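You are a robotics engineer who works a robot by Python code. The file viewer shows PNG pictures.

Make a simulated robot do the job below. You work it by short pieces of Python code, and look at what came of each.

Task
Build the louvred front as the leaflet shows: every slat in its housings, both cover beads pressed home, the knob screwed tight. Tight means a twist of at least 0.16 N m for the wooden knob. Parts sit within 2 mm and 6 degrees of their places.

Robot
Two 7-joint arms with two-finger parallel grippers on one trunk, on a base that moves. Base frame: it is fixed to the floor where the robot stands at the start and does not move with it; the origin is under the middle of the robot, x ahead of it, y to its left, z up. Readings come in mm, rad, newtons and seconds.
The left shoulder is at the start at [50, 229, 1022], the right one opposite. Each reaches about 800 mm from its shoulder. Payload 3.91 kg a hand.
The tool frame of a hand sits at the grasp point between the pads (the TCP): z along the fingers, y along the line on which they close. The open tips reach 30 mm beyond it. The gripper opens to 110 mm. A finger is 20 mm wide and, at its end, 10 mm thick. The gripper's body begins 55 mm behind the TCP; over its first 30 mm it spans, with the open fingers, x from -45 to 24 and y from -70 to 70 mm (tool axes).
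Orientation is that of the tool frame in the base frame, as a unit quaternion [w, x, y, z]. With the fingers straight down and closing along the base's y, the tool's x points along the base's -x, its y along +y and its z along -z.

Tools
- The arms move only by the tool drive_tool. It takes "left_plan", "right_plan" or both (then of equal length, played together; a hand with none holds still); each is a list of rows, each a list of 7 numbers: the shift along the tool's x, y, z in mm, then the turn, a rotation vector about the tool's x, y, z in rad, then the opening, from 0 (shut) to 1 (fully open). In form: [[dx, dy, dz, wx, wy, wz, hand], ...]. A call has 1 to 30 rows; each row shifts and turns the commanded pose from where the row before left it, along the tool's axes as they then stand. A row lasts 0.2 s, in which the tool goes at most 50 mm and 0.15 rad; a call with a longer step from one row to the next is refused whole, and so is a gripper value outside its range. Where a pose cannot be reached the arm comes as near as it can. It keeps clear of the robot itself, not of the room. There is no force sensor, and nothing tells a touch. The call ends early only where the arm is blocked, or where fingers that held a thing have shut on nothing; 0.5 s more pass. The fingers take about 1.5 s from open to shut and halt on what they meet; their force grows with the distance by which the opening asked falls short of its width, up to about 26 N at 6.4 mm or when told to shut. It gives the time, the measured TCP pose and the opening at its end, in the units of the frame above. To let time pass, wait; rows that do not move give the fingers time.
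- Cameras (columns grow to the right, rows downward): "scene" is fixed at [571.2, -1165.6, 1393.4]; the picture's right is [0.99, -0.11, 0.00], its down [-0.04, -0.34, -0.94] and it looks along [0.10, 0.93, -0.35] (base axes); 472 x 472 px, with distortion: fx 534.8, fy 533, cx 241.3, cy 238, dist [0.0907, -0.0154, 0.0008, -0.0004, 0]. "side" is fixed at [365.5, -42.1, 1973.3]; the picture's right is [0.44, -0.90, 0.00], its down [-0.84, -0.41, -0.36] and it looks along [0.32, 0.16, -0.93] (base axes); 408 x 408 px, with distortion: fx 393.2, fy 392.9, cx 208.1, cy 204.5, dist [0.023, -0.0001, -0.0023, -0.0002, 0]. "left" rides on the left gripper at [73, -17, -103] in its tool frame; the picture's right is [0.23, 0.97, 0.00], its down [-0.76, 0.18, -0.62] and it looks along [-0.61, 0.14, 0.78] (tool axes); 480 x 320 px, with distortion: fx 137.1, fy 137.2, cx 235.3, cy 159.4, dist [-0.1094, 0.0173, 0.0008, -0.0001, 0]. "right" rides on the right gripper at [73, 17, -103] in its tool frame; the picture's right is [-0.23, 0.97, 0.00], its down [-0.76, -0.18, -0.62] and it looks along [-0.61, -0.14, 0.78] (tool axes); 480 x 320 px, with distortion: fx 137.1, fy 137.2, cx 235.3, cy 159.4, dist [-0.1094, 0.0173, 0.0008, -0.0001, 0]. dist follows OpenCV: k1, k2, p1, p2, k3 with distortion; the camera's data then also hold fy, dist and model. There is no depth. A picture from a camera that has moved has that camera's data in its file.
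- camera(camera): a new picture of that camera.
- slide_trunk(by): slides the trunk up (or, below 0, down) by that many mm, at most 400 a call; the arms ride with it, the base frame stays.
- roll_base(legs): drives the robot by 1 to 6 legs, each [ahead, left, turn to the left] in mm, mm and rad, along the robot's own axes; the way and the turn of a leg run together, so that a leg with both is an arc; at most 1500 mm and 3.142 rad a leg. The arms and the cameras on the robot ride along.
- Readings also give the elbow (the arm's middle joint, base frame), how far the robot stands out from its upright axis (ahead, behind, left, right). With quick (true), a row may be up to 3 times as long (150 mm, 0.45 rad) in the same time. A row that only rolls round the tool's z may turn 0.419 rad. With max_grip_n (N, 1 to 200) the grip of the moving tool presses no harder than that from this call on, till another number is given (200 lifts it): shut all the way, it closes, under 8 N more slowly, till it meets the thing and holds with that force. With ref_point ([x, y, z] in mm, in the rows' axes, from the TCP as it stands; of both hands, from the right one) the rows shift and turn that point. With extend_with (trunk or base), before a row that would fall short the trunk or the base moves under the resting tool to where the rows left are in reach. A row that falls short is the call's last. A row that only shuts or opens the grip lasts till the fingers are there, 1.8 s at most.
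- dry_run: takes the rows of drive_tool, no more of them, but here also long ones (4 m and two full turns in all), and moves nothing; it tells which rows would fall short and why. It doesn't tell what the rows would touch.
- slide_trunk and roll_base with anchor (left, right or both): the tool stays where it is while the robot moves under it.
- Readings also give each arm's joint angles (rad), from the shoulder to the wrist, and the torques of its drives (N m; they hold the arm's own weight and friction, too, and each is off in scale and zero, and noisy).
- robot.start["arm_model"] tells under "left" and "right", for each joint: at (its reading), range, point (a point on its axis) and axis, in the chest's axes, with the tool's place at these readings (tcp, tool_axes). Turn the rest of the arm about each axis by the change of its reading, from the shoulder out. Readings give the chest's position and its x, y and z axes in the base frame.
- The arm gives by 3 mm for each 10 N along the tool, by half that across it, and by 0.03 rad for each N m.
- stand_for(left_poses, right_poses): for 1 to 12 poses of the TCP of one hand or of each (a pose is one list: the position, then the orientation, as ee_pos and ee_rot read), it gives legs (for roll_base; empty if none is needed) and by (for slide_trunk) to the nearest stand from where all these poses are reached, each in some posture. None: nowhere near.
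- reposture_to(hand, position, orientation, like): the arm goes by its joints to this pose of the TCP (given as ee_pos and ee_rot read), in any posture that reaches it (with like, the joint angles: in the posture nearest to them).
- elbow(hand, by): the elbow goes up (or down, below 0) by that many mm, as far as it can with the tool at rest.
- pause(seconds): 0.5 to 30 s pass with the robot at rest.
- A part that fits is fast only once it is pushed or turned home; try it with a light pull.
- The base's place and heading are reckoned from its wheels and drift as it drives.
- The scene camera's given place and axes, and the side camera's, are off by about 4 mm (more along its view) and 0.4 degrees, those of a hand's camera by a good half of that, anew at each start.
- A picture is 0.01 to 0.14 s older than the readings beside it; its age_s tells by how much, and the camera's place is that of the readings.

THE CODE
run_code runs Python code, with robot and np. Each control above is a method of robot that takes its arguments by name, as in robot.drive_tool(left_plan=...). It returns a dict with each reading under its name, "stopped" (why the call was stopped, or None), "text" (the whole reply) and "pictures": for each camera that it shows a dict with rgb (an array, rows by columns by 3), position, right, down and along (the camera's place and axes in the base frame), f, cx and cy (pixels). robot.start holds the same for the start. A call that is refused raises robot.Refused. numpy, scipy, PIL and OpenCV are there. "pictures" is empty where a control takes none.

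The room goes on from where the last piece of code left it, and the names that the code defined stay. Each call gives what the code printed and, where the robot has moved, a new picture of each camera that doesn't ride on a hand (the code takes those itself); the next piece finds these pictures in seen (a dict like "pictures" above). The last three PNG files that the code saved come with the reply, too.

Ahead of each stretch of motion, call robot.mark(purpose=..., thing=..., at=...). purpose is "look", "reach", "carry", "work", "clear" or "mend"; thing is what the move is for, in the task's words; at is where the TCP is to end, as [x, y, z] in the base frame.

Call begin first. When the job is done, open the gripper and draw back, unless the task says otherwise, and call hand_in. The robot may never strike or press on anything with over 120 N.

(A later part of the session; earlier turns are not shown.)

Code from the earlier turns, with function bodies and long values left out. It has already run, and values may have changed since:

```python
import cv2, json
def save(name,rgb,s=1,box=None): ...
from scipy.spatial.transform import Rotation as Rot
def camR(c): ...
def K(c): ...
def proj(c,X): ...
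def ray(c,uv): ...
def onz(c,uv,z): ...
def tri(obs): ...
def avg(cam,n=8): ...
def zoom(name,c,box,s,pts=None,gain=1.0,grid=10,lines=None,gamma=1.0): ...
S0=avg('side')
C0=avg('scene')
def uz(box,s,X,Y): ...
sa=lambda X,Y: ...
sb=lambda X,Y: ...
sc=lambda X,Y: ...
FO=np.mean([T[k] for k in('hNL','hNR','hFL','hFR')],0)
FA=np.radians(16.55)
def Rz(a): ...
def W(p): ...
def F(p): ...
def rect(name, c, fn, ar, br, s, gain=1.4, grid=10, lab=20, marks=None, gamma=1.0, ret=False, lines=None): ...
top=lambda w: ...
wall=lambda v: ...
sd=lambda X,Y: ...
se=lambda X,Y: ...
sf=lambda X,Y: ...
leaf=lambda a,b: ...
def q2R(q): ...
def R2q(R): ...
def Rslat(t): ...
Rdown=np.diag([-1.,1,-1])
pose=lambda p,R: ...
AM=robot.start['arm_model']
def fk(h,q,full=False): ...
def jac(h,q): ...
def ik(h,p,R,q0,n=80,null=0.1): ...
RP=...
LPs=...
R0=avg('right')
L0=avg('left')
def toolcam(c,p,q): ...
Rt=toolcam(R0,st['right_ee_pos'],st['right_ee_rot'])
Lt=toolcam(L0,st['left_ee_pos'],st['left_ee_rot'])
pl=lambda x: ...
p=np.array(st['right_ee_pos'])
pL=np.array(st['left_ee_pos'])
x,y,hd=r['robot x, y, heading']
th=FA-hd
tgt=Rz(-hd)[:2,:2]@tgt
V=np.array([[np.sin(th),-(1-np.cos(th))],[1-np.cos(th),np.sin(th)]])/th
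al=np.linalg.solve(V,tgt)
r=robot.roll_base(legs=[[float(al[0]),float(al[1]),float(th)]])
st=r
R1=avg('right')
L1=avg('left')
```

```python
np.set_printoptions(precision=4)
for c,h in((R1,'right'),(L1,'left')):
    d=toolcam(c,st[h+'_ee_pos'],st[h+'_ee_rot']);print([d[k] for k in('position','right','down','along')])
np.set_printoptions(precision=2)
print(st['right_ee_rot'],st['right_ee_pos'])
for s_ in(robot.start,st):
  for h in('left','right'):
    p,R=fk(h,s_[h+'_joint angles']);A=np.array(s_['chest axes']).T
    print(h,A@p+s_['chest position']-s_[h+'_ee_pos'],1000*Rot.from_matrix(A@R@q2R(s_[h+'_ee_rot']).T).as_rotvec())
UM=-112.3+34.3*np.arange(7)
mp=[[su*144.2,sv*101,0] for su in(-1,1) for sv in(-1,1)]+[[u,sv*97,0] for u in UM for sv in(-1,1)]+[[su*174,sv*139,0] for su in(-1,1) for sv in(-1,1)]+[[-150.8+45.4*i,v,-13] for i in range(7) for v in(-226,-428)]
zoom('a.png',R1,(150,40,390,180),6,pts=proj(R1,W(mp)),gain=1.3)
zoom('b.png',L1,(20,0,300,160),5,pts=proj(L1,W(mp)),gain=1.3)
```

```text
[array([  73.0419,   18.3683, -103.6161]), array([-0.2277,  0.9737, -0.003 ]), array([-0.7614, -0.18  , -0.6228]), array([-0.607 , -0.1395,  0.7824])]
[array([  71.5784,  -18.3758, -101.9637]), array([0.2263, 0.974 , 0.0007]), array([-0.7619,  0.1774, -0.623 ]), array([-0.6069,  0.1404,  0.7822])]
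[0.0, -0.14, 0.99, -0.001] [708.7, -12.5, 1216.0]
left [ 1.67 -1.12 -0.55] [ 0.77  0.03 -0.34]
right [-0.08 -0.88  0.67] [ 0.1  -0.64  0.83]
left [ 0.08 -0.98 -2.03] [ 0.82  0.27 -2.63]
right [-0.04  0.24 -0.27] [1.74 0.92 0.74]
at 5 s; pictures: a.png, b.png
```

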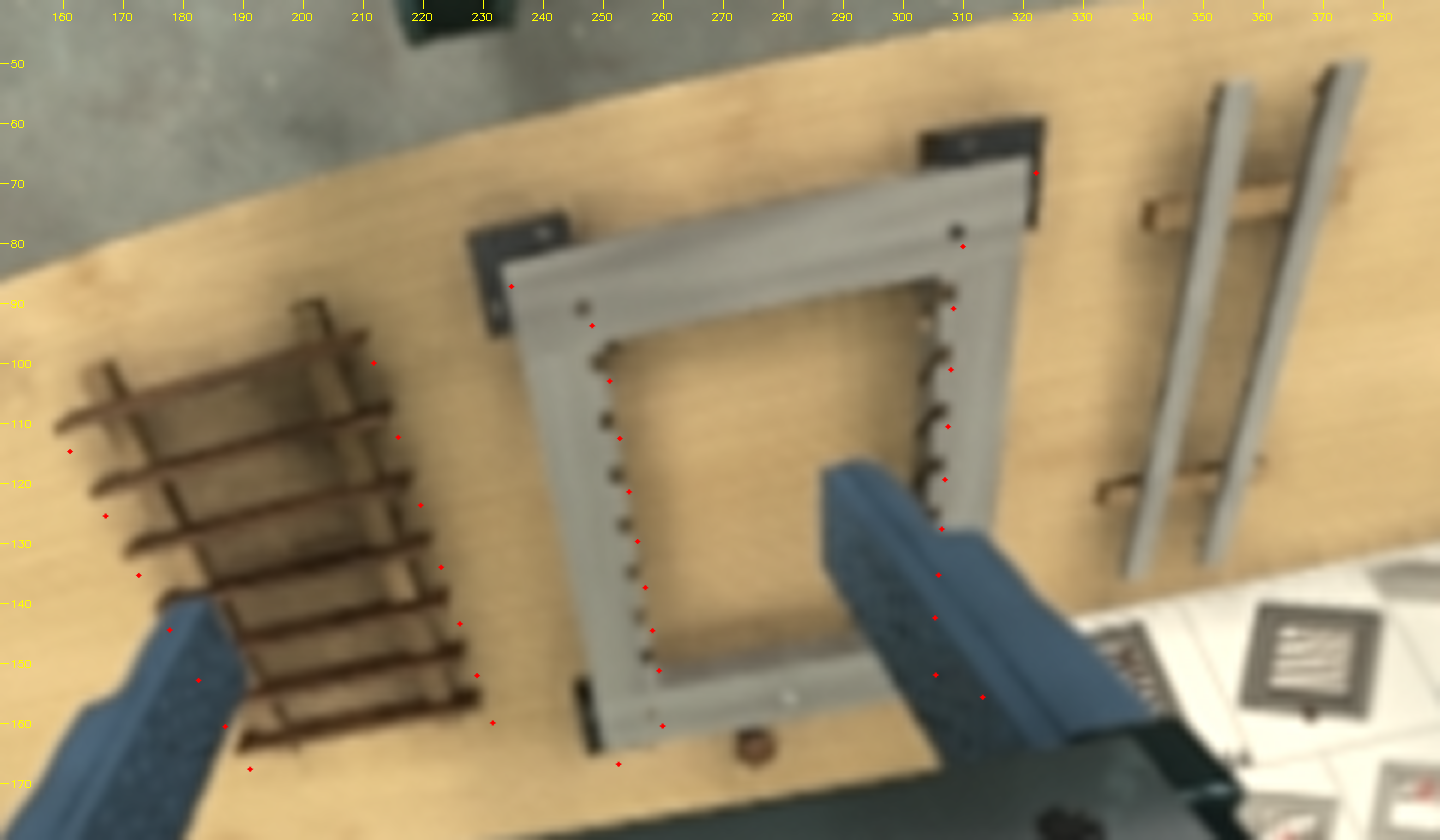

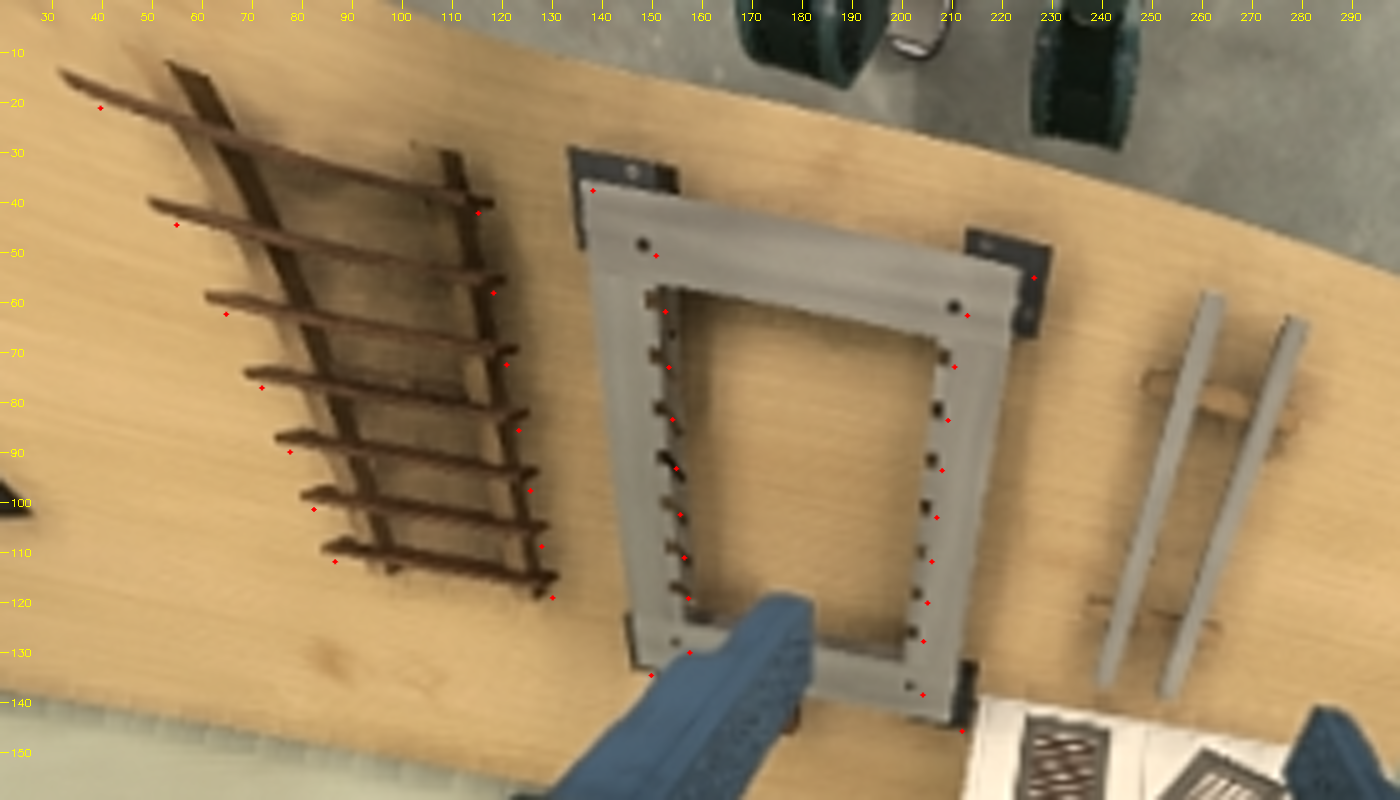

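```python
from scipy.ndimage import map_coordinates
def nommount(h):
    s=1 if h=='right' else -1;a=s*np.radians(13.13);e=np.arcsin(0.6230)
    rad=np.array([np.cos(a),np.sin(a),0]);right=np.array([-np.sin(a),np.cos(a),0])
    along=-rad*np.sin(e)+np.array([0,0,np.cos(e)]);down=np.cross(along,right)
    return 75*rad+[0,0,-103.],np.array([right,down,along])
NM={h:nommount(h) for h in('left','right')}
def handpose(c,h):
    t,M=NM[h];R=camR(c).T@M;return np.asarray(c['position'])-R@t,R
VIEWS=[]
def mkview(c,h,r,stand,**k):
    p,R=handpose(c,h);v=dict(c=c,h=h,p=p,R=R,w=r[h+'_width'],stand=stand,rp=np.array(r[h+'_ee_pos']),rR=q2R(r[h+'_ee_rot']),q=r[h+'_joint angles'],tq=r[h+'_joint torques'],rack=list(RACK),placed=list(PLACED),held=None);v.update(k)
    v['id']=len(VIEWS);VIEWS.append(v);return v
RACK=list(range(7));PLACED=[]
for c,h,r_,s_ in((R0,'right',robot.start,0),(L0,'left',robot.start,0),(R1,'right',st,1),(L1,'left',st,1)):
    v=mkview(c,h,r_,s_);print(h,(v['rp']-v['p'])@v['R'],1000*Rot.from_matrix(v['R'].T@v['rR']).as_rotvec())
PR={}   # name: [value, prior mean, prior sigma]
def par(n,v,s): PR[n]=[float(v),float(v),float(s)]
for h in('left','right'):
    for a in 'xyz': par(h+'t'+a,0,2.5);par(h+'r'+a,0,4.5)   # mm, mrad
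for h in('side','scene'):
    for a in 'xyz': par(h+'t'+a,0,5);par(h+'r'+a,0,7)
o=W([-10,-8,0])
for n,v_,s_ in[('X1',o[0],20),('Y1',o[1],20),('Z',845,4),('A1',FA*1000,20),('X0',FO[0],5),('Y0',FO[1],5),('A0',FA*1000,7),
 ('Uo',174,3),('Vo',139,3),('Ui',123,3),('Vi',92,3),('H',28.5,2),('Uh',144.2,3),('Vh',101,3),('um',-9.4,3),('pitch',34.3,1),('mw',9.5,2),('Vs',102,2),
 ('ru',-14.6,5),('rv',-327,5),('rp',45.4,1),('ra',0,20),('rw',-13,3),('SL',202,3),('ST',5.5,1),('SW',27,3),
 ('t1',9.5,1),('t2',14,1),('tip',30,.3),('fx',10,.3),('fy',0,.3)]: par(n,v_,s_)
def vals(): return {k:v[0] for k,v in PR.items()}
def camtool(v,g):
    h=v['h'];t,M=NM[h];d=dict(v['c']);M=M@cv2.Rodrigues(np.array([g[h+'r'+a] for a in'xyz'])/1000)[0].T
    d['position']=t+[g[h+'t'+a] for a in'xyz'];d['right'],d['down'],d['along']=M;return d
def fpose(g,s): return np.array([g['X%d'%s],g['Y%d'%s],g['Z']]),Rz(g['A%d'%s]/1000)
def handF(v,g):
    o,R=fpose(g,v['stand']);return (v['p']-o)@R,R.T@v['R']
def camF(v,g):
    h=v['h']
    if h in('side','scene'):
        o,R=fpose(g,0);d=dict(v['c']);M=camR(d)@cv2.Rodrigues(np.array([g[h+'r'+a] for a in'xyz'])/1000)[0].T
        d['position']=(d['position']+[g[h+'t'+a] for a in'xyz']-o)@R;d['right'],d['down'],d['along']=M@R;return d
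    d=camtool(v,g);p,R=handF(v,g);d['position']=p+R@d['position']
    for k in('right','down','along'): d[k]=R@d[k]
    return d
VIEWS.append(dict(c=S0,h='side',stand=0,id=4,rack=list(RACK),placed=[],held=None));VIEWS.append(dict(c=C0,h='scene',stand=0,id=5,rack=list(RACK),placed=[],held=None))
I3=np.eye(3)
def boxes(v,g):  # name, centre, axes, half sizes (frame axes)
    B={};H=g['H']
    for s in(-1,1):
        B['stile%d'%s]=(np.array([0,s*(g['Vo']+g['Vi'])/2,-H/2]),I3,np.array([g['Uo'],(g['Vo']-g['Vi'])/2,H/2]))
        B['rail%d'%s]=(np.array([s*(g['Uo']+g['Ui'])/2,0,-H/2]),I3,np.array([(g['Uo']-g['Ui'])/2,g['Vo'],H/2]))
    Rr=Rz(g['ra']/1000)
    for i in v['rack']:
        B['rack%d'%i]=(np.array([g['ru'],g['rv'],g['rw']-g['SW']/2])+Rr@[(i-3)*g['rp']+g.get('rdu%d'%i,0),g.get('rdv%d'%i,0),0],Rr,np.array([g['ST'],g['SL'],g['SW']])/2)
    if v['h'] in('left','right'):
        p,R=handF(v,g);w=v['w']/2+g['fy']
        for s in(-1,1):
            B['tip%d'%s]=(p+R@[0,s*(w+g['t1']/2),g['tip']/2],R,np.array([g['fx'],g['t1']/2,g['tip']/2]))
            B['fin%d'%s]=(p+R@[0,s*(w+g['t2']/2),-30],R,np.array([g['fx'],g['t2']/2,30]))
        B['body']=(p+R@[0,0,-120],R,np.array([23,72 if w>40 else 58,70]))
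    for f in EXTRA: f(B,v,g)
    return B
EXTRA=[]
BE=[(a,s1,s2) for a in range(3) for s1 in(-1,1) for s2 in(-1,1)]
def edge_of(b,e):
    c,R,h=b;a,s1,s2=e;i,j=(a+1)%3,(a+2)%3
    m=c+R[:,i]*h[i]*s1+R[:,j]*h[j]*s2;return m-R[:,a]*h[a],m+R[:,a]*h[a]
def frame_edges(g):
    E={}
    for s in(-1,1):
        E['ou',s]=([s*g['Uo'],-90,0],[s*g['Uo'],90,0]);E['ov',s]=([-125,s*g['Vo'],0],[125,s*g['Vo'],0])
        E['iu',s]=([s*g['Ui'],-g['Vi']+8,0],[s*g['Ui'],g['Vi']-8,0])
        for i in range(7):
            u=g['um']+(i-3)*g['pitch'];m=g['mw']/2
            E['iv',s,i]=([u+m+6,s*g['Vi'],0],[u+26,s*g['Vi'],0])
            E['m0',s,i]=([u-m,s*g['Vi'],0],[u-m,s*g['Vs'],0]);E['m1',s,i]=([u+m,s*g['Vi'],0],[u+m,s*g['Vs'],0]);E['m2',s,i]=([u-m,s*g['Vs'],0],[u+m,s*g['Vs'],0])
    return {k:(np.array(a,float),np.array(b,float)) for k,(a,b) in E.items()}
def frame_pts(g):
    Pn={('hole',a,b):np.array([a*g['Uh'],b*g['Vh'],0]) for a in(-1,1) for b in(-1,1)}
    return Pn
def hidden(o,X,B,skip=(),grow=0.):
    d=X-o;hid=np.zeros(len(X),bool);L=np.linalg.norm(d,axis=1)
    for n,(c,R,h) in B.items():
        if n in skip: continue
        gr=grow*np.linalg.norm(c-o) if not n.startswith(('stile','rail')) else 0
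        oo=(o-c)@R;dd=d@R;dd=np.where(np.abs(dd)<1e-9,1e-9,dd)
        t1=(-h-gr-oo)/dd;t2=(h+gr-oo)/dd;tn=np.minimum(t1,t2).max(1);tf=np.maximum(t1,t2).min(1)
        hid|=(tn<tf)&(tf>0)&(tn<1-.5/L)
    return hid
def samp(img,uv):
    return np.stack([map_coordinates(img[...,k],[uv[...,1],uv[...,0]],order=3,mode='nearest',prefilter=False) for k in range(3)],-1)
from scipy.ndimage import spline_filter
def infov(c,X,m=4):
    Y=(X-c['position'])@camR(c).T;uv=proj(c,X);Hh,Ww=c['rgb'].shape[:2]
    return (Y[:,2]>5)&(np.hypot(Y[:,0],Y[:,1])<2.3*Y[:,2])&(uv[:,0]>m)&(uv[:,1]>m)&(uv[:,0]<Ww-1-m)&(uv[:,1]<Hh-1-m)
def measure(v,g,rng=2.0,use=None):
    use=use or v.get('use',('frame','rack','tip','fin','held'))
    c=camF(v,g);o=c['position'];B=boxes(v,g);out=[];pts=[]
    if 'sp' not in v: v['sp']=np.stack([spline_filter(np.asarray(c['rgb'],float)[...,k]) for k in range(3)],-1)
    E={}
    if 'frame' in use: E.update({('F',k):e for k,e in frame_edges(g).items() if not(k[0][0]=='m' and k[2] in v['placed']) and not (k[0]=='iv' and k[2] in v['placed']) and not (k==('iu',-1) and v['placed'])})
    for n,b in B.items():
        if n.startswith(tuple(use)):
            for e in BE:
                a,b2=edge_of(b,e);i,j=(e[0]+1)%3,(e[0]+2)%3
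                f1=(o-a)@b[1][:,i]*e[1];f2=(o-a)@b[1][:,j]*e[2]
                if f1*f2<0 and not(n.startswith('fin') and e[0]!=2): E[n,e]=(a,b2)
    ss=np.arange(-rng-.5,rng+.51,.125)
    for k,(a,b) in E.items():
        tt=np.linspace(0,1,41);X=a+np.outer(tt,b-a);ok=infov(c,X,-50)
        if ok.sum()<2: continue
        tt=tt[ok];uv=proj(c,X[ok]);cl=np.r_[0,np.cumsum(np.linalg.norm(np.diff(uv,axis=0),axis=1))]
        if cl[-1]<4.5: continue
        n=max(1,int((cl[-1]-4)/3));t=np.interp(2+(np.arange(n)+.5)/n*(cl[-1]-4),cl,tt);X=a+np.outer(t,b-a)
        skip=[k[0]]+([k[0].replace('tip','fin'),k[0].replace('fin','tip')])
        ok=infov(c,X)&~hidden(o,X,B,skip,3/c['f'])
        if k[0].startswith('tip') and k[1][0]!=2 and ((a-B[k[0]][0])@B[k[0]][1][:,2])<0: continue
        if k[0].startswith('rack'): ok&=np.abs(np.abs(X[:,1]-g['rv'])-71)>16
        if 'mask' in v:
            uv=np.clip(proj(c,X).round().astype(int),0,np.array(v['mask'].shape[::-1])-1);ok&=v['mask'][uv[:,1],uv[:,0]]
        if not ok.any(): continue
        t=t[ok];X=X[ok];uv=proj(c,X);d=proj(c,X+(b-a)*1e-3)-uv;d/=np.linalg.norm(d,axis=1,keepdims=True);nn=np.c_[-d[:,1],d[:,0]]
        pr=np.mean([samp(v['sp'],uv[:,None]+ss[None,:,None]*nn[:,None]+q*d[:,None]) for q in(-.8,0,.8)],0)
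        gm=np.linalg.norm(pr[:,8:]-pr[:,:-8],axis=2);sc_=ss[4:-4];j=gm.argmax(1);ok=(j>0)&(j<len(sc_)-1)&(gm.max(1)>9)
        if not ok.any(): continue
        j=np.clip(j,1,len(sc_)-2);ar=np.arange(len(j));y0,y1,y2=gm[ar,j-1],gm[ar,j],gm[ar,j+1]
        off=sc_[j]+.125*.5*(y0-y2)/(y0-2*y1+y2-1e-9)
        out.append((k,t[ok],(uv+nn*off[:,None])[ok],nn[ok],(np.clip(y1/25,.3,1))[ok]/max(1,ok.sum()/5)**.5))
    if 'frame' in use:
        gray=np.asarray(c['rgb'],float).mean(2)
        for k,X in frame_pts(g).items():
            ring=X+np.array([[0,0,0],[5,0,0],[-5,0,0],[0,5,0],[0,-5,0.]])
            if not infov(c,ring,2).all() or hidden(o,ring,B,(),3/c['f']).any(): continue
            px=np.linalg.norm(X-o)/c['f'];rad=4+1.6*px;cen=X.copy()
            A_,B_=np.meshgrid(np.linspace(-rad,rad,25),np.linspace(-rad,rad,25));D=np.c_[A_.ravel(),B_.ravel(),0*A_.ravel()];D=D[np.linalg.norm(D,axis=1)<=rad]
            for it in range(5):
                val=samp(v['sp'],proj(c,cen+D)).mean(1);bg=np.percentile(val,75);wt=np.clip(bg-val-.25*(bg-val.min()),0,None);cen=cen+wt@D/wt.sum()
            if bg-val.min()>12: pts.append((k,proj(c,cen)[0]))
    v['meas']=out;v['pts']=pts
def resid(v,g,detail=False):
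    c=camF(v,g);B=boxes(v,g);FE=frame_edges(g);Xs=[]
    for k,t,uv,nn,w in v['meas']:
        a,b=FE[k[1]] if k[0]=='F' else edge_of(B[k[0]],k[1]);Xs.append(a+np.outer(t,b-a))
    r=np.zeros(0);raw=r
    if Xs:
        U=proj(c,np.vstack(Xs));raw=((U-np.vstack([m[2] for m in v['meas']]))*np.vstack([m[3] for m in v['meas']])).sum(1);r=raw*np.concatenate([m[4] for m in v['meas']])/.3/np.sqrt(np.sqrt(1+(raw/.35)**2))
    FP=frame_pts(g);rp=np.array([proj(c,FP[k])[0]-uv for k,uv in v['pts']]).ravel()
    if detail: return raw,rp
    return np.r_[r,rp/.15]*v.get('wt',1)
def fit(views,free,rngs=(2.5,1.5,1.2),show=True):
    for rng in rngs:
        g=vals()
        for v in views: measure(v,g,rng)
        mu=np.array([PR[k][1] for k in free]);sg=np.array([PR[k][2] for k in free])
        def f(x):
            gg=dict(g);gg.update(zip(free,x));return np.concatenate([resid(v,gg) for v in views]+[(x-mu)/sg])
        x=np.array([g[k] for k in free])
        for it in range(3):
            r0=f(x);J=np.array([(f(x+.01*e)-r0)/.01 for e in np.eye(len(x))]).T;dx=-np.linalg.lstsq(J,r0,rcond=None)[0]
            x=min([x+a*dx for a in(1,.6,.3)],key=lambda y:(f(y)**2).sum())
        for k,y in zip(free,x): PR[k][0]=float(y)
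    sd_=np.sqrt(np.diag(np.linalg.inv(J.T@J)));g=vals()
    if show:
        print(' '.join('%s=%.2f(%.2f)'%(k,g[k],s) for k,s in zip(free,sd_)))
        for v in views:
            raw,rp=resid(v,g,True);print(v['id'],v['h'],len(raw),'med %.2f'%np.median(np.abs(raw)),rp)
def overlay(name,v,box,s,gain=1.3,gamma=1.0):
    g=vals();c=camF(v,g);B=boxes(v,g);FE=frame_edges(g);L=[]
    for k,t,uv,nn,w in v['meas']:
        a,b=FE[k[1]] if k[0]=='F' else edge_of(B[k[0]],k[1]);X=a+np.outer(np.linspace(0,1,20),b-a);X=X[infov(c,X,-20)];L.append(proj(c,X))
    zoom(name,c,box,s,pts=np.vstack([m[2] for m in v['meas']]+[p[1] for p in v['pts']]),lines=L,gain=gain,gamma=gamma,grid=20)
MT=lambda h:[h+a+b for a in'tr' for b in'xyz']
PR['righttx'][0]=-2.5;PR['lefttx'][0]=2.5;PR['leftty'][0]=2
VIEWS[0]['use']=VIEWS[1]['use']=('tip','fin')
import time;t0=time.time()
fit(VIEWS[:2],MT('left')+MT('right'),(4,3,2,1.2));print(time.time()-t0)
overlay('a.png',VIEWS[0],(130,105,360,200),6,1.6);overlay('b.png',VIEWS[1],(115,105,345,200),6,1.5)
```

```text
right [-0.06 -0.68  0.8 ] [-0.09 -0.05  0.34]
left [ 1.75  0.54 -1.18] [-1.83  1.39  1.58]
right [ 0.03 -1.6   0.59] [ 3.    0.41 -0.59]
left [ 1.49  1.48 -1.04] [-0.71  0.09 -0.94]
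lefttx=1.09(0.34) leftty=2.27(0.61) lefttz=1.18(0.44) leftrx=-2.90(2.93) leftry=-2.66(3.28) leftrz=0.39(2.99) righttx=-1.57(0.37) rightty=-0.17(0.61) righttz=2.46(0.43) rightrx=-0.40(3.05) rightry=-5.27(3.42) rightrz=0.89(2.92)
0 right 48 med 0.33 []
1 left 48 med 0.23 []
0.2935149669647217
at 5 s; pictures: a.png, b.png
```

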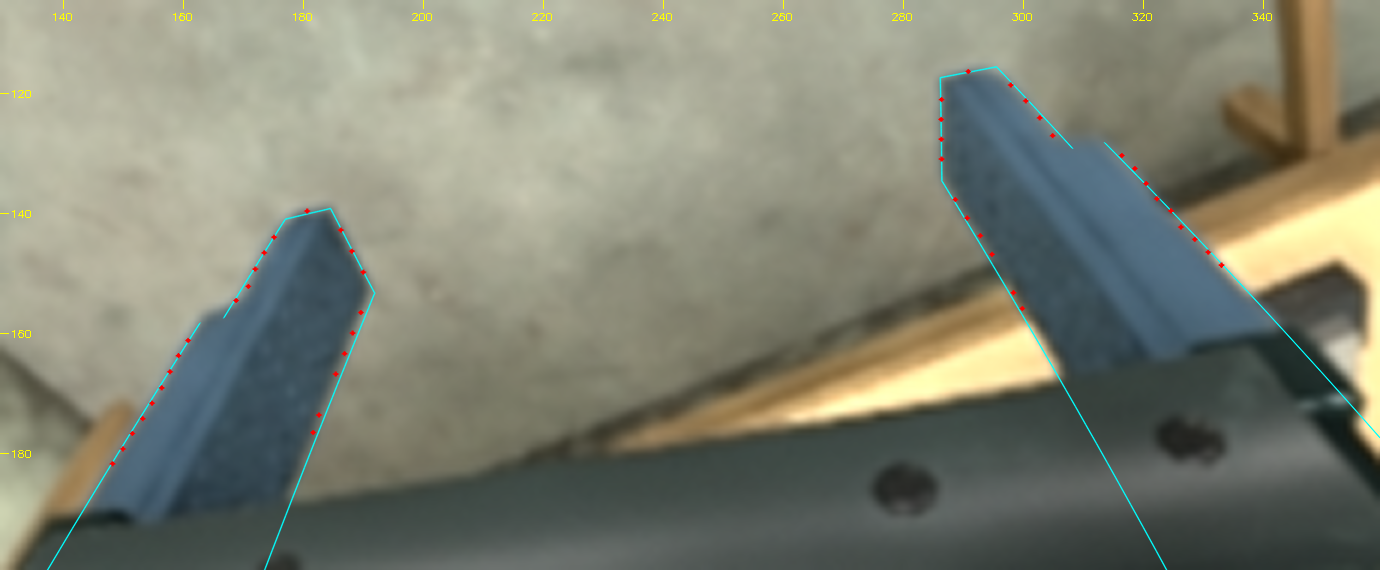

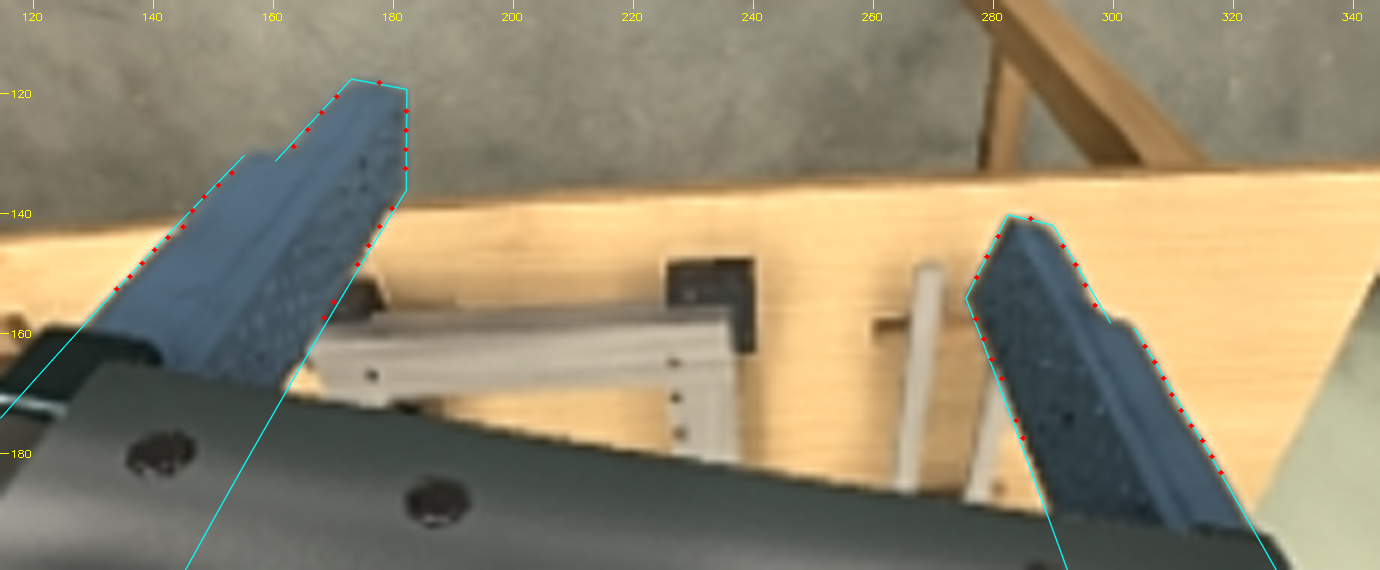

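```python
PR['fy'][2]=.6;PR['fx'][2]=.5
FRD=['Uo','Vo','Ui','Vi','Uh','Vh'];RK=['ru','rv','rp','ra','rw','SL','ST','SW'];FG=['t1','t2','fx','fy','tip']
for v in VIEWS[2:4]: v['use']=('frame','tip','fin')
fit(VIEWS[2:4],['X1','Y1','A1'],(3,2),False)
for v in VIEWS[2:4]: v['use']=('frame','rack')
VIEWS[3]['use']=('frame',)
fit(VIEWS,MT('left')+MT('right')+MT('side')+MT('scene')+['X1','Y1','A1','Z','X0','Y0','A0']+FRD+RK+FG,(2,1.5,1.2))
overlay('a.png',VIEWS[2],(150,40,390,180),6);overlay('b.png',VIEWS[4],(145,110,360,265),6);overlay('c.png',VIEWS[5],(195,220,445,370),6)
```

```text
lefttx=1.00(0.62) leftty=2.26(0.40) lefttz=-0.46(1.03) leftrx=-3.56(1.88) leftry=0.20(2.35) leftrz=1.60(1.91) righttx=-1.62(0.59) rightty=0.07(0.40) righttz=1.15(1.01) rightrx=0.58(1.85) rightry=-4.57(2.45) rightrz=0.19(1.93) sidetx=9.55(3.71) sidety=3.71(3.79) sidetz=4.37(2.90) siderx=-9.55(2.74) sidery=11.25(3.13) siderz=2.85(3.23) scenetx=2.90(3.91) scenety=4.41(3.81) scenetz=-5.22(2.11) scenerx=0.81(1.23) scenery=0.78(1.26) scenerz=2.34(3.15) X1=839.61(1.26) Y1=163.33(0.83) A1=276.25(1.96) Z=845.27(1.82) X0=840.30(3.68) Y0=164.56(3.52) A0=291.40(3.21) Uo=173.04(0.57) Vo=138.35(0.44) Ui=122.75(0.41) Vi=93.05(0.39) Uh=142.84(0.44) Vh=100.46(0.30) ru=-17.61(0.49) rv=-325.18(1.07) rp=45.16(0.14) ra=4.94(2.03) rw=-9.06(0.63) SL=207.45(0.98) ST=-1.51(0.41) SW=31.89(0.58) t1=8.92(0.23) t2=13.67(0.25) fx=9.68(0.14) fy=0.60(0.41) tip=29.97(0.30)
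0 right 47 med 0.12 []
1 left 47 med 0.13 []
2 right 184 med 0.15 [ 0.   -0.1  -0.13 -0.08]
3 left 83 med 0.17 [ 0.05 -0.07  0.08  0.03  0.05  0.09]
4 side 307 med 0.16 [-0.03  0.07  0.02 -0.12 -0.18  0.26  0.09 -0.06]
5 scene 255 med 0.16 [ 0.2  -0.16 -0.14  0.13  0.16  0.14 -0.1  -0.04]
at 5 s; pictures: a.png, b.png, c.png
```

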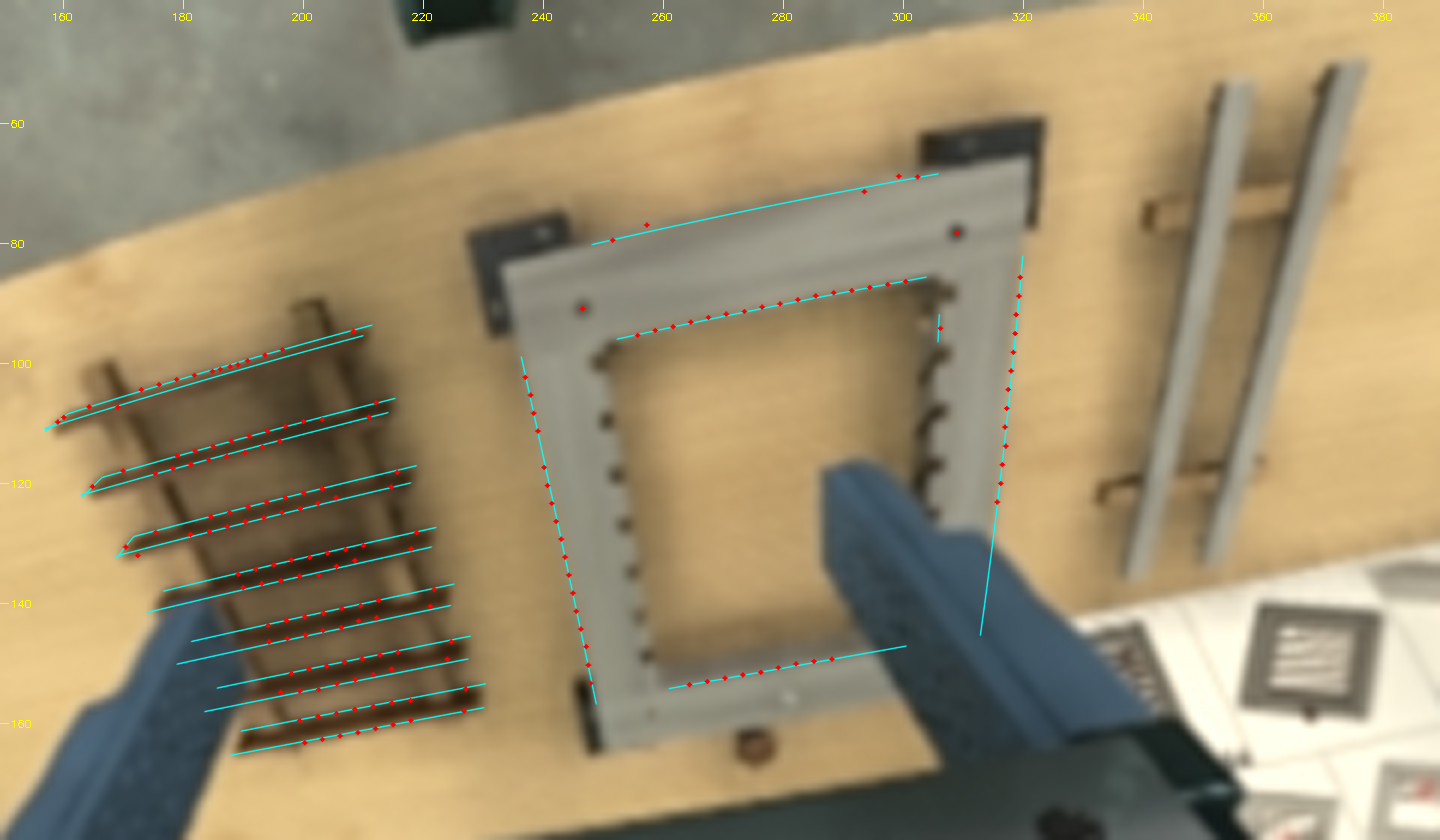

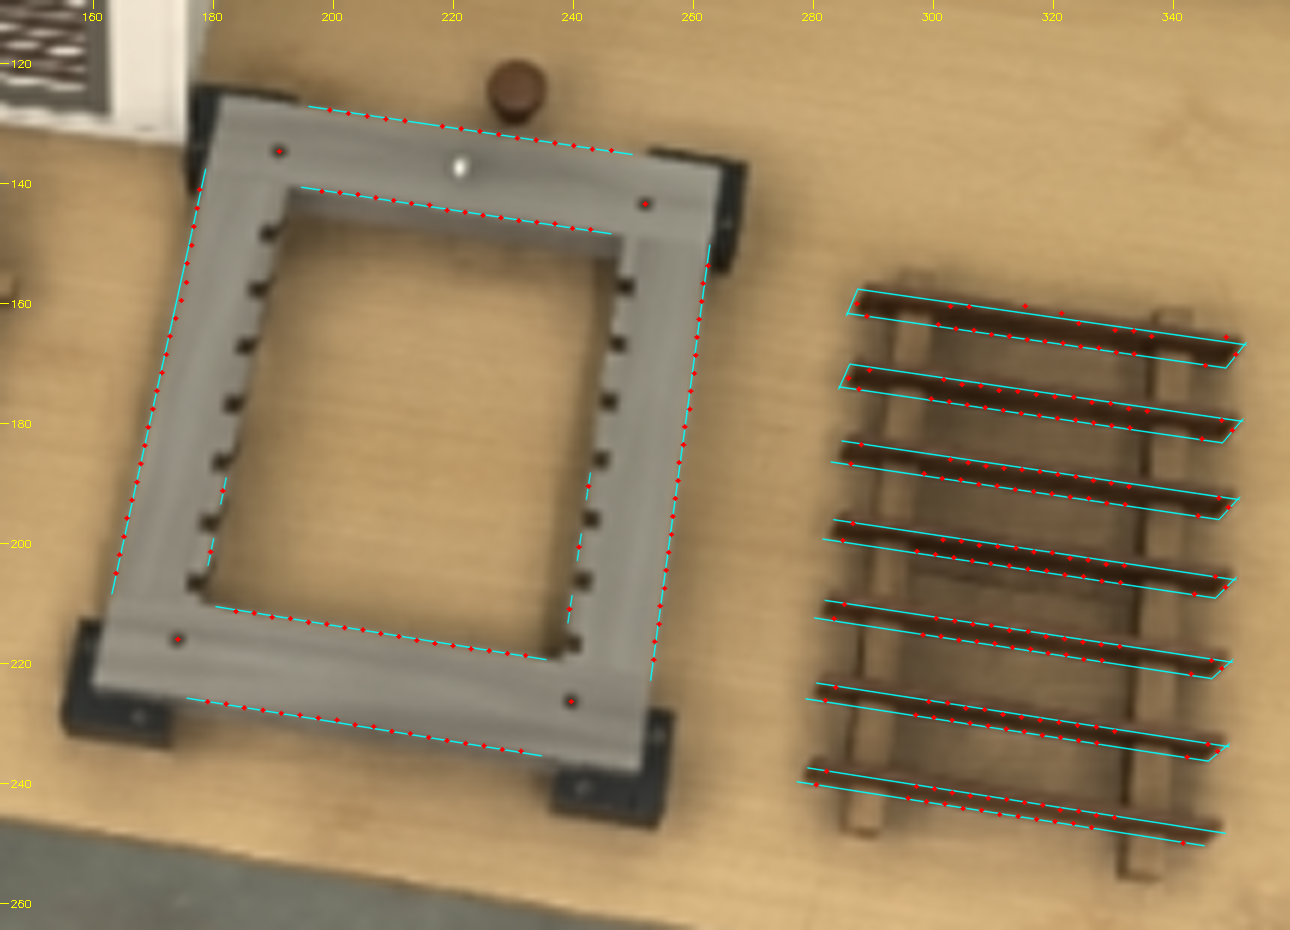

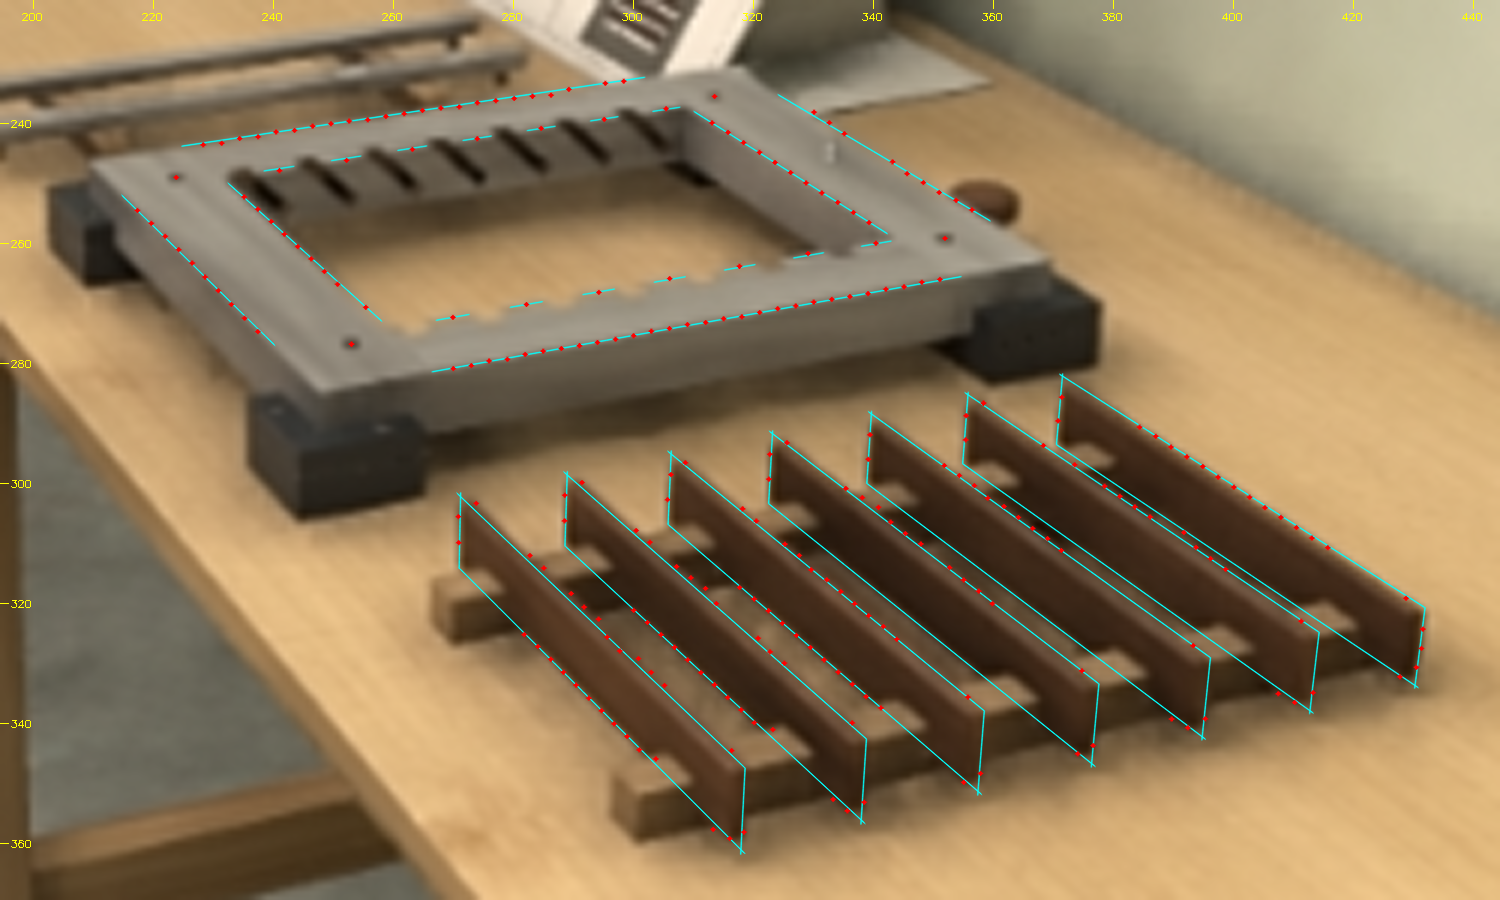

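```python
par('ST',5.5,.05);par('SL',202,2);par('SW',27,2);par('rw',-13,2);par('ru',-14.6,5)
ALL=MT('left')+MT('right')+MT('side')+MT('scene')+['X1','Y1','A1','Z','X0','Y0','A0']+FRD+RK+FG
fit(VIEWS,ALL,(2,1.5,1.2))
STAND=1
def Wp(p): o,R=fpose(vals(),STAND);return o+R@np.asarray(p,float)
def WR(R): return fpose(vals(),STAND)[1]@R
def now(h):
    p,R=handpose(robot.camera(camera=h)['pictures'][h],h);o,Rf=fpose(vals(),STAND);return (p-o)@Rf,Rf.T@R
def rv(R): return Rot.from_matrix(R).as_rotvec()
def ex(w): return Rot.from_rotvec(w).as_matrix()
def bez(C,t):
    C=[np.asarray(c,float) for c in C]
    while len(C)>1: C=[a+(b-a)*t for a,b in zip(C[:-1],C[1:])]
    return C[0]
def sstep(t,a,b): x=np.clip((t-a)/(b-a),0,1);return x*x*(3-2*x)
def path(C,Ra,Rb,g0,g1=None,vmax=42,wmax=.135,rr=(0,1),gr=(0,.7),nmin=1):
    """Bezier through control points C; eased; returns [(p,R,grip)]"""
    g1=g0 if g1 is None else g1;w=rv(Ra.T@Rb);tt=np.linspace(0,1,400)
    rf=(lambda t:t) if rr==(0,1) else (lambda t:sstep(t,*rr))
    Pp=np.array([bez(C,t) for t in tt]);ds=np.maximum(np.linalg.norm(np.diff(Pp,axis=0),axis=1)/vmax,np.diff(rf(tt))*np.linalg.norm(w)/wmax)+1e-9
    s=np.r_[0,np.cumsum(ds)];n=nmin
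    while True:
        k=np.arange(n);sp=np.minimum(1,np.minimum(k+.75,n-k-.25)/2.2) if n>2 else np.ones(n)*.6
        if sp.sum()>=s[-1]: break
        n+=1
    t=np.interp(np.cumsum(sp)/sp.sum()*s[-1],s,tt)
    return [(bez(C,x),Ra@ex(w*rf(x)),g0+(g1-g0)*float(np.clip(((i+1)/n-gr[0])/(gr[1]-gr[0]),0,1))) for i,x in enumerate(t)]
def rows(p,R,L):
    out=[]
    for q,Q,g_ in L:
        out.append([float(x) for x in np.r_[(q-p)@R,rv(R.T@Q),np.clip(g_/110,0,1)]]);p,R=q,Q
    return out
CMD={};LOG=[]
def go(h,L,frm=None,quiet=False,**k):
    global st
    p,R=frm or CMD.get(h) or now(h)
    st=robot.drive_tool(**{h+'_plan':rows(p,R,L)},**k);CMD[h]=(L[-1][0],L[-1][1]);q,Q=now(h)
    o,Rf=fpose(vals(),STAND);rp=(np.array(st[h+'_ee_pos'])-o)@Rf
    LOG.append(dict(h=h,cmd=CMD[h],got=(q,Q),st={a:b for a,b in st.items() if a!='pictures'}))
    if not quiet or st['stopped']: print('t',st['time'],'n',len(L),'stop',st['stopped'],'at',q,'err(tool)',(q-CMD[h][0])@Q,'rot mrad',1000*rv(CMD[h][1].T@Q),'read-cam',(rp-q)@Q,'w',st[h+'_width'],'\n   q',st[h+'_joint angles'],'tq',st[h+'_joint torques'],'chest',st['chest position'])
    return st
def mark(p,t,at): robot.mark(purpose=p,thing=t,at=[round(float(x),1) for x in Wp(at)])
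p,R=now('right');print(p,R)
g=vals();s0=boxes(VIEWS[2],g)['rack0'][0];print(s0)
L=path([p,[s0[0],s0[1],260],[s0[0],s0[1],120]],R,Rslat(0),110,28)
L2=path([L[-1][0],[s0[0],s0[1],10]],Rslat(0),Rslat(0),28)
L3=path([L2[-1][0],[s0[0],s0[1],150],[-220,0,130],[-150,0,40]],Rslat(0),Rslat(.785),28,vmax=100,wmax=.3)
print(len(L),len(L2),len(L3))
print(robot.dry_run(right_plan=rows(p,R,L+L2+L3))['text'])
```

```text
lefttx=1.35(0.62) leftty=2.04(0.41) lefttz=-0.44(1.02) leftrx=-4.37(1.89) leftry=-2.03(2.40) leftrz=0.71(1.94) righttx=-1.30(0.60) rightty=0.43(0.42) righttz=1.06(1.02) rightrx=2.81(1.92) rightry=-6.56(2.52) rightrz=0.81(1.95) sidetx=4.65(3.75) sidety=-0.48(3.80) sidetz=-1.04(2.99) siderx=-0.00(2.83) sidery=6.97(3.20) siderz=-1.44(3.25) scenetx=2.89(3.92) scenety=3.03(3.78) scenetz=-2.99(2.20) scenerx=0.29(1.24) scenery=3.10(1.22) scenerz=1.44(3.16) X1=841.26(1.29) Y1=163.50(0.84) A1=276.66(2.00) Z=843.42(1.85) X0=841.50(3.68) Y0=169.30(3.54) A0=287.48(3.22) Uo=173.60(0.57) Vo=138.68(0.44) Ui=123.21(0.41) Vi=93.26(0.40) Uh=143.35(0.44) Vh=100.78(0.30) ru=-15.25(0.57) rv=-325.41(1.28) rp=45.12(0.15) ra=-1.27(2.22) rw=-12.80(0.71) SL=203.05(0.92) ST=5.50(0.05) SW=26.74(0.31) t1=8.95(0.23) t2=13.81(0.25) fx=9.67(0.14) fy=0.69(0.41) tip=29.96(0.30)
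0 right 47 med 0.15 []
1 left 47 med 0.14 []
2 right 140 med 0.19 [ 0.01 -0.08 -0.14 -0.08]
3 left 83 med 0.14 [ 0.05 -0.07  0.08  0.07  0.05  0.04]
4 side 260 med 0.11 [ 0.1  -0.03 -0.1  -0.06 -0.11  0.11  0.03  0.04]
5 scene 243 med 0.10 [ 0.04 -0.11 -0.02  0.21  0.04  0.09  0.02 -0.07]
[-175.57 -131.5   373.18] [[-1. -0.  0.]
 [-0.  1.  0.]
 [-0.  0. -1.]]
[-150.62 -325.23  -26.17]
14 5 6
right hand would fall short: row 22, 23, 24 (row 22: joint 4 at its end (1 is at the shoulder); short by 47.0 mm and 0.087 rad; another posture of the arm reaches the last pose; with extend_with the robot looks for a place from which the rows are in reach)
at 5 s; pictures: scene, side
```

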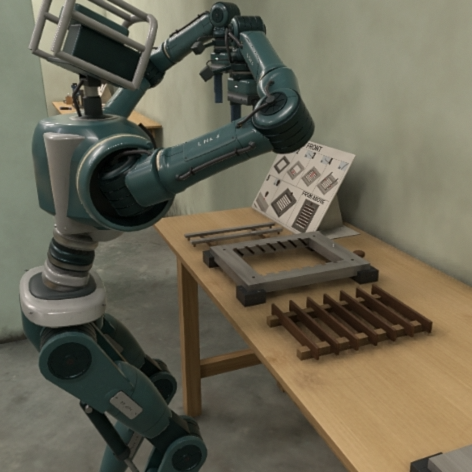

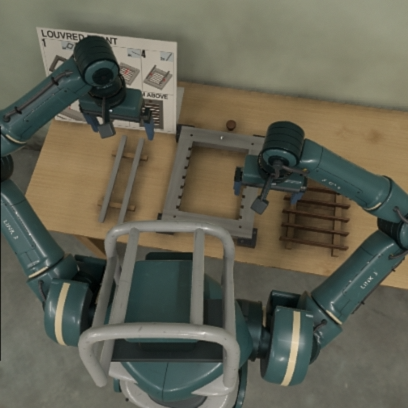

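```python
L3=path([L2[-1][0],[s0[0],s0[1],150],[-130,-60,130],[-175,0,75]],Rslat(0),Rslat(.785),28,vmax=80,wmax=.3,rr=(.3,1))
L4=path([L3[-1][0],[-125,0,12]],Rslat(.785),Rslat(.785),28,vmax=200)
print(robot.dry_run(right_plan=rows(p,R,L+L2[-1:]+L3+L4))['text'])
mark("reach","first slat",[s0[0],s0[1],10])
go('right',L)
v=mkview(avg('right'),'right',st,1,use=('rack','tip','fin','frame'));measure(v,vals(),2)
overlay('a.png',v,(100,0,420,200),4.5.__ceil__(),1.5)
```

```text
every row is in reach
t 7.9 n 14 stop None at [-151.5  -325.57  118.66] err(tool) [-0.34 -0.88  1.34] rot mrad [-0.22  0.33  0.33] read-cam [-0.76  1.5   0.67] w 28.2 
   q [1.789, 1.379, -1.775, 2.187, -1.532, 1.555, -0.763] tq [8.6, -2.43, 5.68, -0.53, -0.13, -0.01, 0.1] chest [358.6, 25.5, 1141.9]
at 8 s; pictures: scene, side, a.png
```

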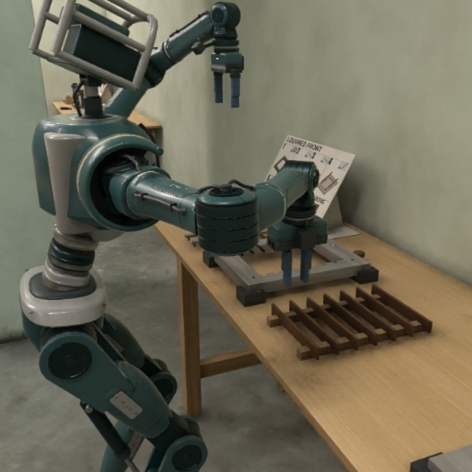

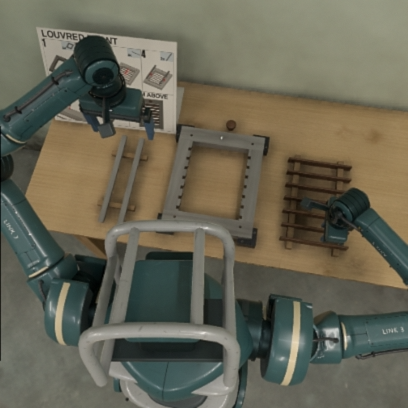

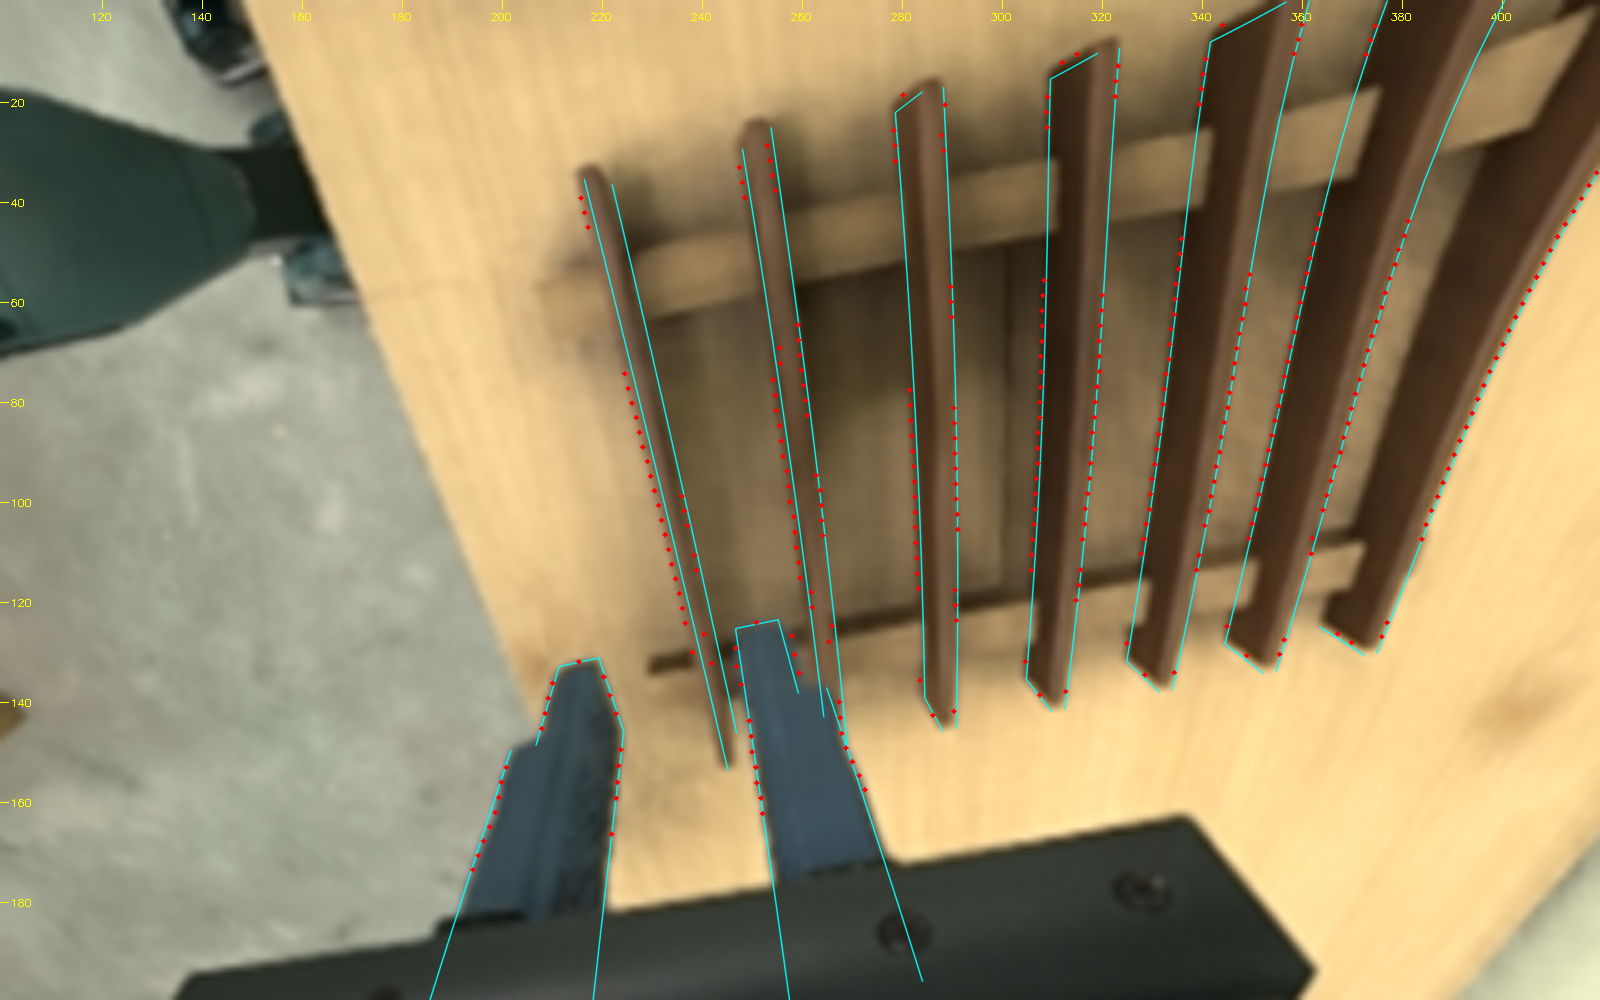

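```python
par('SR',1.5,1);par('FR',1,.7)
CUR={}
_camF=camF
def camF(v,g):
    c=_camF(v,g);CUR['o']=c['position'];CUR['g']=g;return c
class Box(tuple): r=0.
def rb(t,r): b=Box(t);b.r=r;return b
def roundit(B,v,g):
    for n in B:
        if n.startswith('rack'): B[n]=rb(B[n],g['SR'])
        if n.startswith(('tip','fin')): B[n]=rb(B[n],g['FR'])
EXTRA[:]=[roundit]
def edge_of(b,e):
    c,R,h=b;r=getattr(b,'r',0.);a,s1,s2=e;i,j=(a+1)%3,(a+2)%3
    m=c+R[:,i]*(h[i]-r)*s1+R[:,j]*(h[j]-r)*s2
    if r:
        d=m-CUR['o'];di,dj=d@R[:,i],d@R[:,j];n=np.array([-dj,di])/np.hypot(di,dj)
        if n[0]*s1+n[1]*s2<0: n=-n
        m=m+r*(n[0]*R[:,i]+n[1]*R[:,j])
    return m-R[:,a]*h[a],m+R[:,a]*h[a]
PR['ST'][2]=.5
VIEWS[2]['use']=('frame',);VIEWS[4]['wt']=VIEWS[5]['wt']=.5
for i in range(7): par('rdv%d'%i,0,.7);par('rdu%d'%i,0,.3)
ALL+=['SR','FR']
t0=time.time();fit(VIEWS,ALL+['rdv%d'%i for i in range(7)],(1.5,1.0));print(time.time()-t0)
overlay('a.png',v,(190,0,420,170),7,1.5)
zoom('b.png',v['c'],(205,0,345,70),10,gain=1.6)
```

```text
lefttx=1.38(0.28) leftty=2.01(0.33) lefttz=-1.08(0.53) leftrx=-4.91(1.54) leftry=-1.18(1.83) leftrz=0.91(1.81) righttx=-1.18(0.24) rightty=-0.04(0.21) righttz=0.56(0.50) rightrx=-1.33(1.21) rightry=-6.27(1.50) rightrz=0.69(1.44) sidetx=2.72(3.90) sidety=-0.58(4.16) sidetz=-2.74(3.33) siderx=-0.91(3.57) sidery=4.41(3.47) siderz=-1.82(3.48) scenetx=1.81(4.05) scenety=4.50(3.72) scenetz=-1.44(2.79) scenerx=0.20(1.88) scenery=2.43(2.10) scenerz=0.70(3.24) X1=839.78(0.78) Y1=164.18(0.66) A1=276.40(1.88) Z=846.33(1.11) X0=841.10(3.74) Y0=167.31(3.53) A0=287.92(3.52) Uo=173.08(0.56) Vo=138.33(0.42) Ui=122.70(0.38) Vi=93.18(0.48) Uh=142.79(0.37) Vh=100.40(0.25) ru=-14.96(0.79) rv=-323.51(0.78) rp=45.13(0.16) ra=-3.71(2.28) rw=-12.91(0.87) SL=202.03(0.95) ST=6.44(0.28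) SW=27.24(0.79) t1=9.71(0.23) t2=14.38(0.20) fx=10.19(0.20) fy=0.45(0.11) tip=30.00(0.29) SR=1.23(0.67) FR=1.51(0.43) rdv0=0.01(0.43) rdv1=0.11(0.42) rdv2=-0.08(0.39) rdv3=-0.04(0.38) rdv4=0.06(0.55) rdv5=0.12(0.54) rdv6=-0.12(0.50)
0 right 47 med 0.14 []
1 left 46 med 0.16 []
2 right 60 med 0.11 [ 0.03 -0.06 -0.16 -0.09]
3 left 81 med 0.15 [ 0.03 -0.08  0.13  0.07  0.06  0.1 ]
4 side 281 med 0.11 [ 0.14 -0.12 -0.04 -0.13 -0.16  0.16  0.02  0.09]
5 scene 244 med 0.10 [ 0.16 -0.15  0.04  0.21 -0.07  0.1  -0.09 -0.03]
6 right 344 med 0.11 []
2.398581027984619
at 8 s; pictures: a.png, b.png
```

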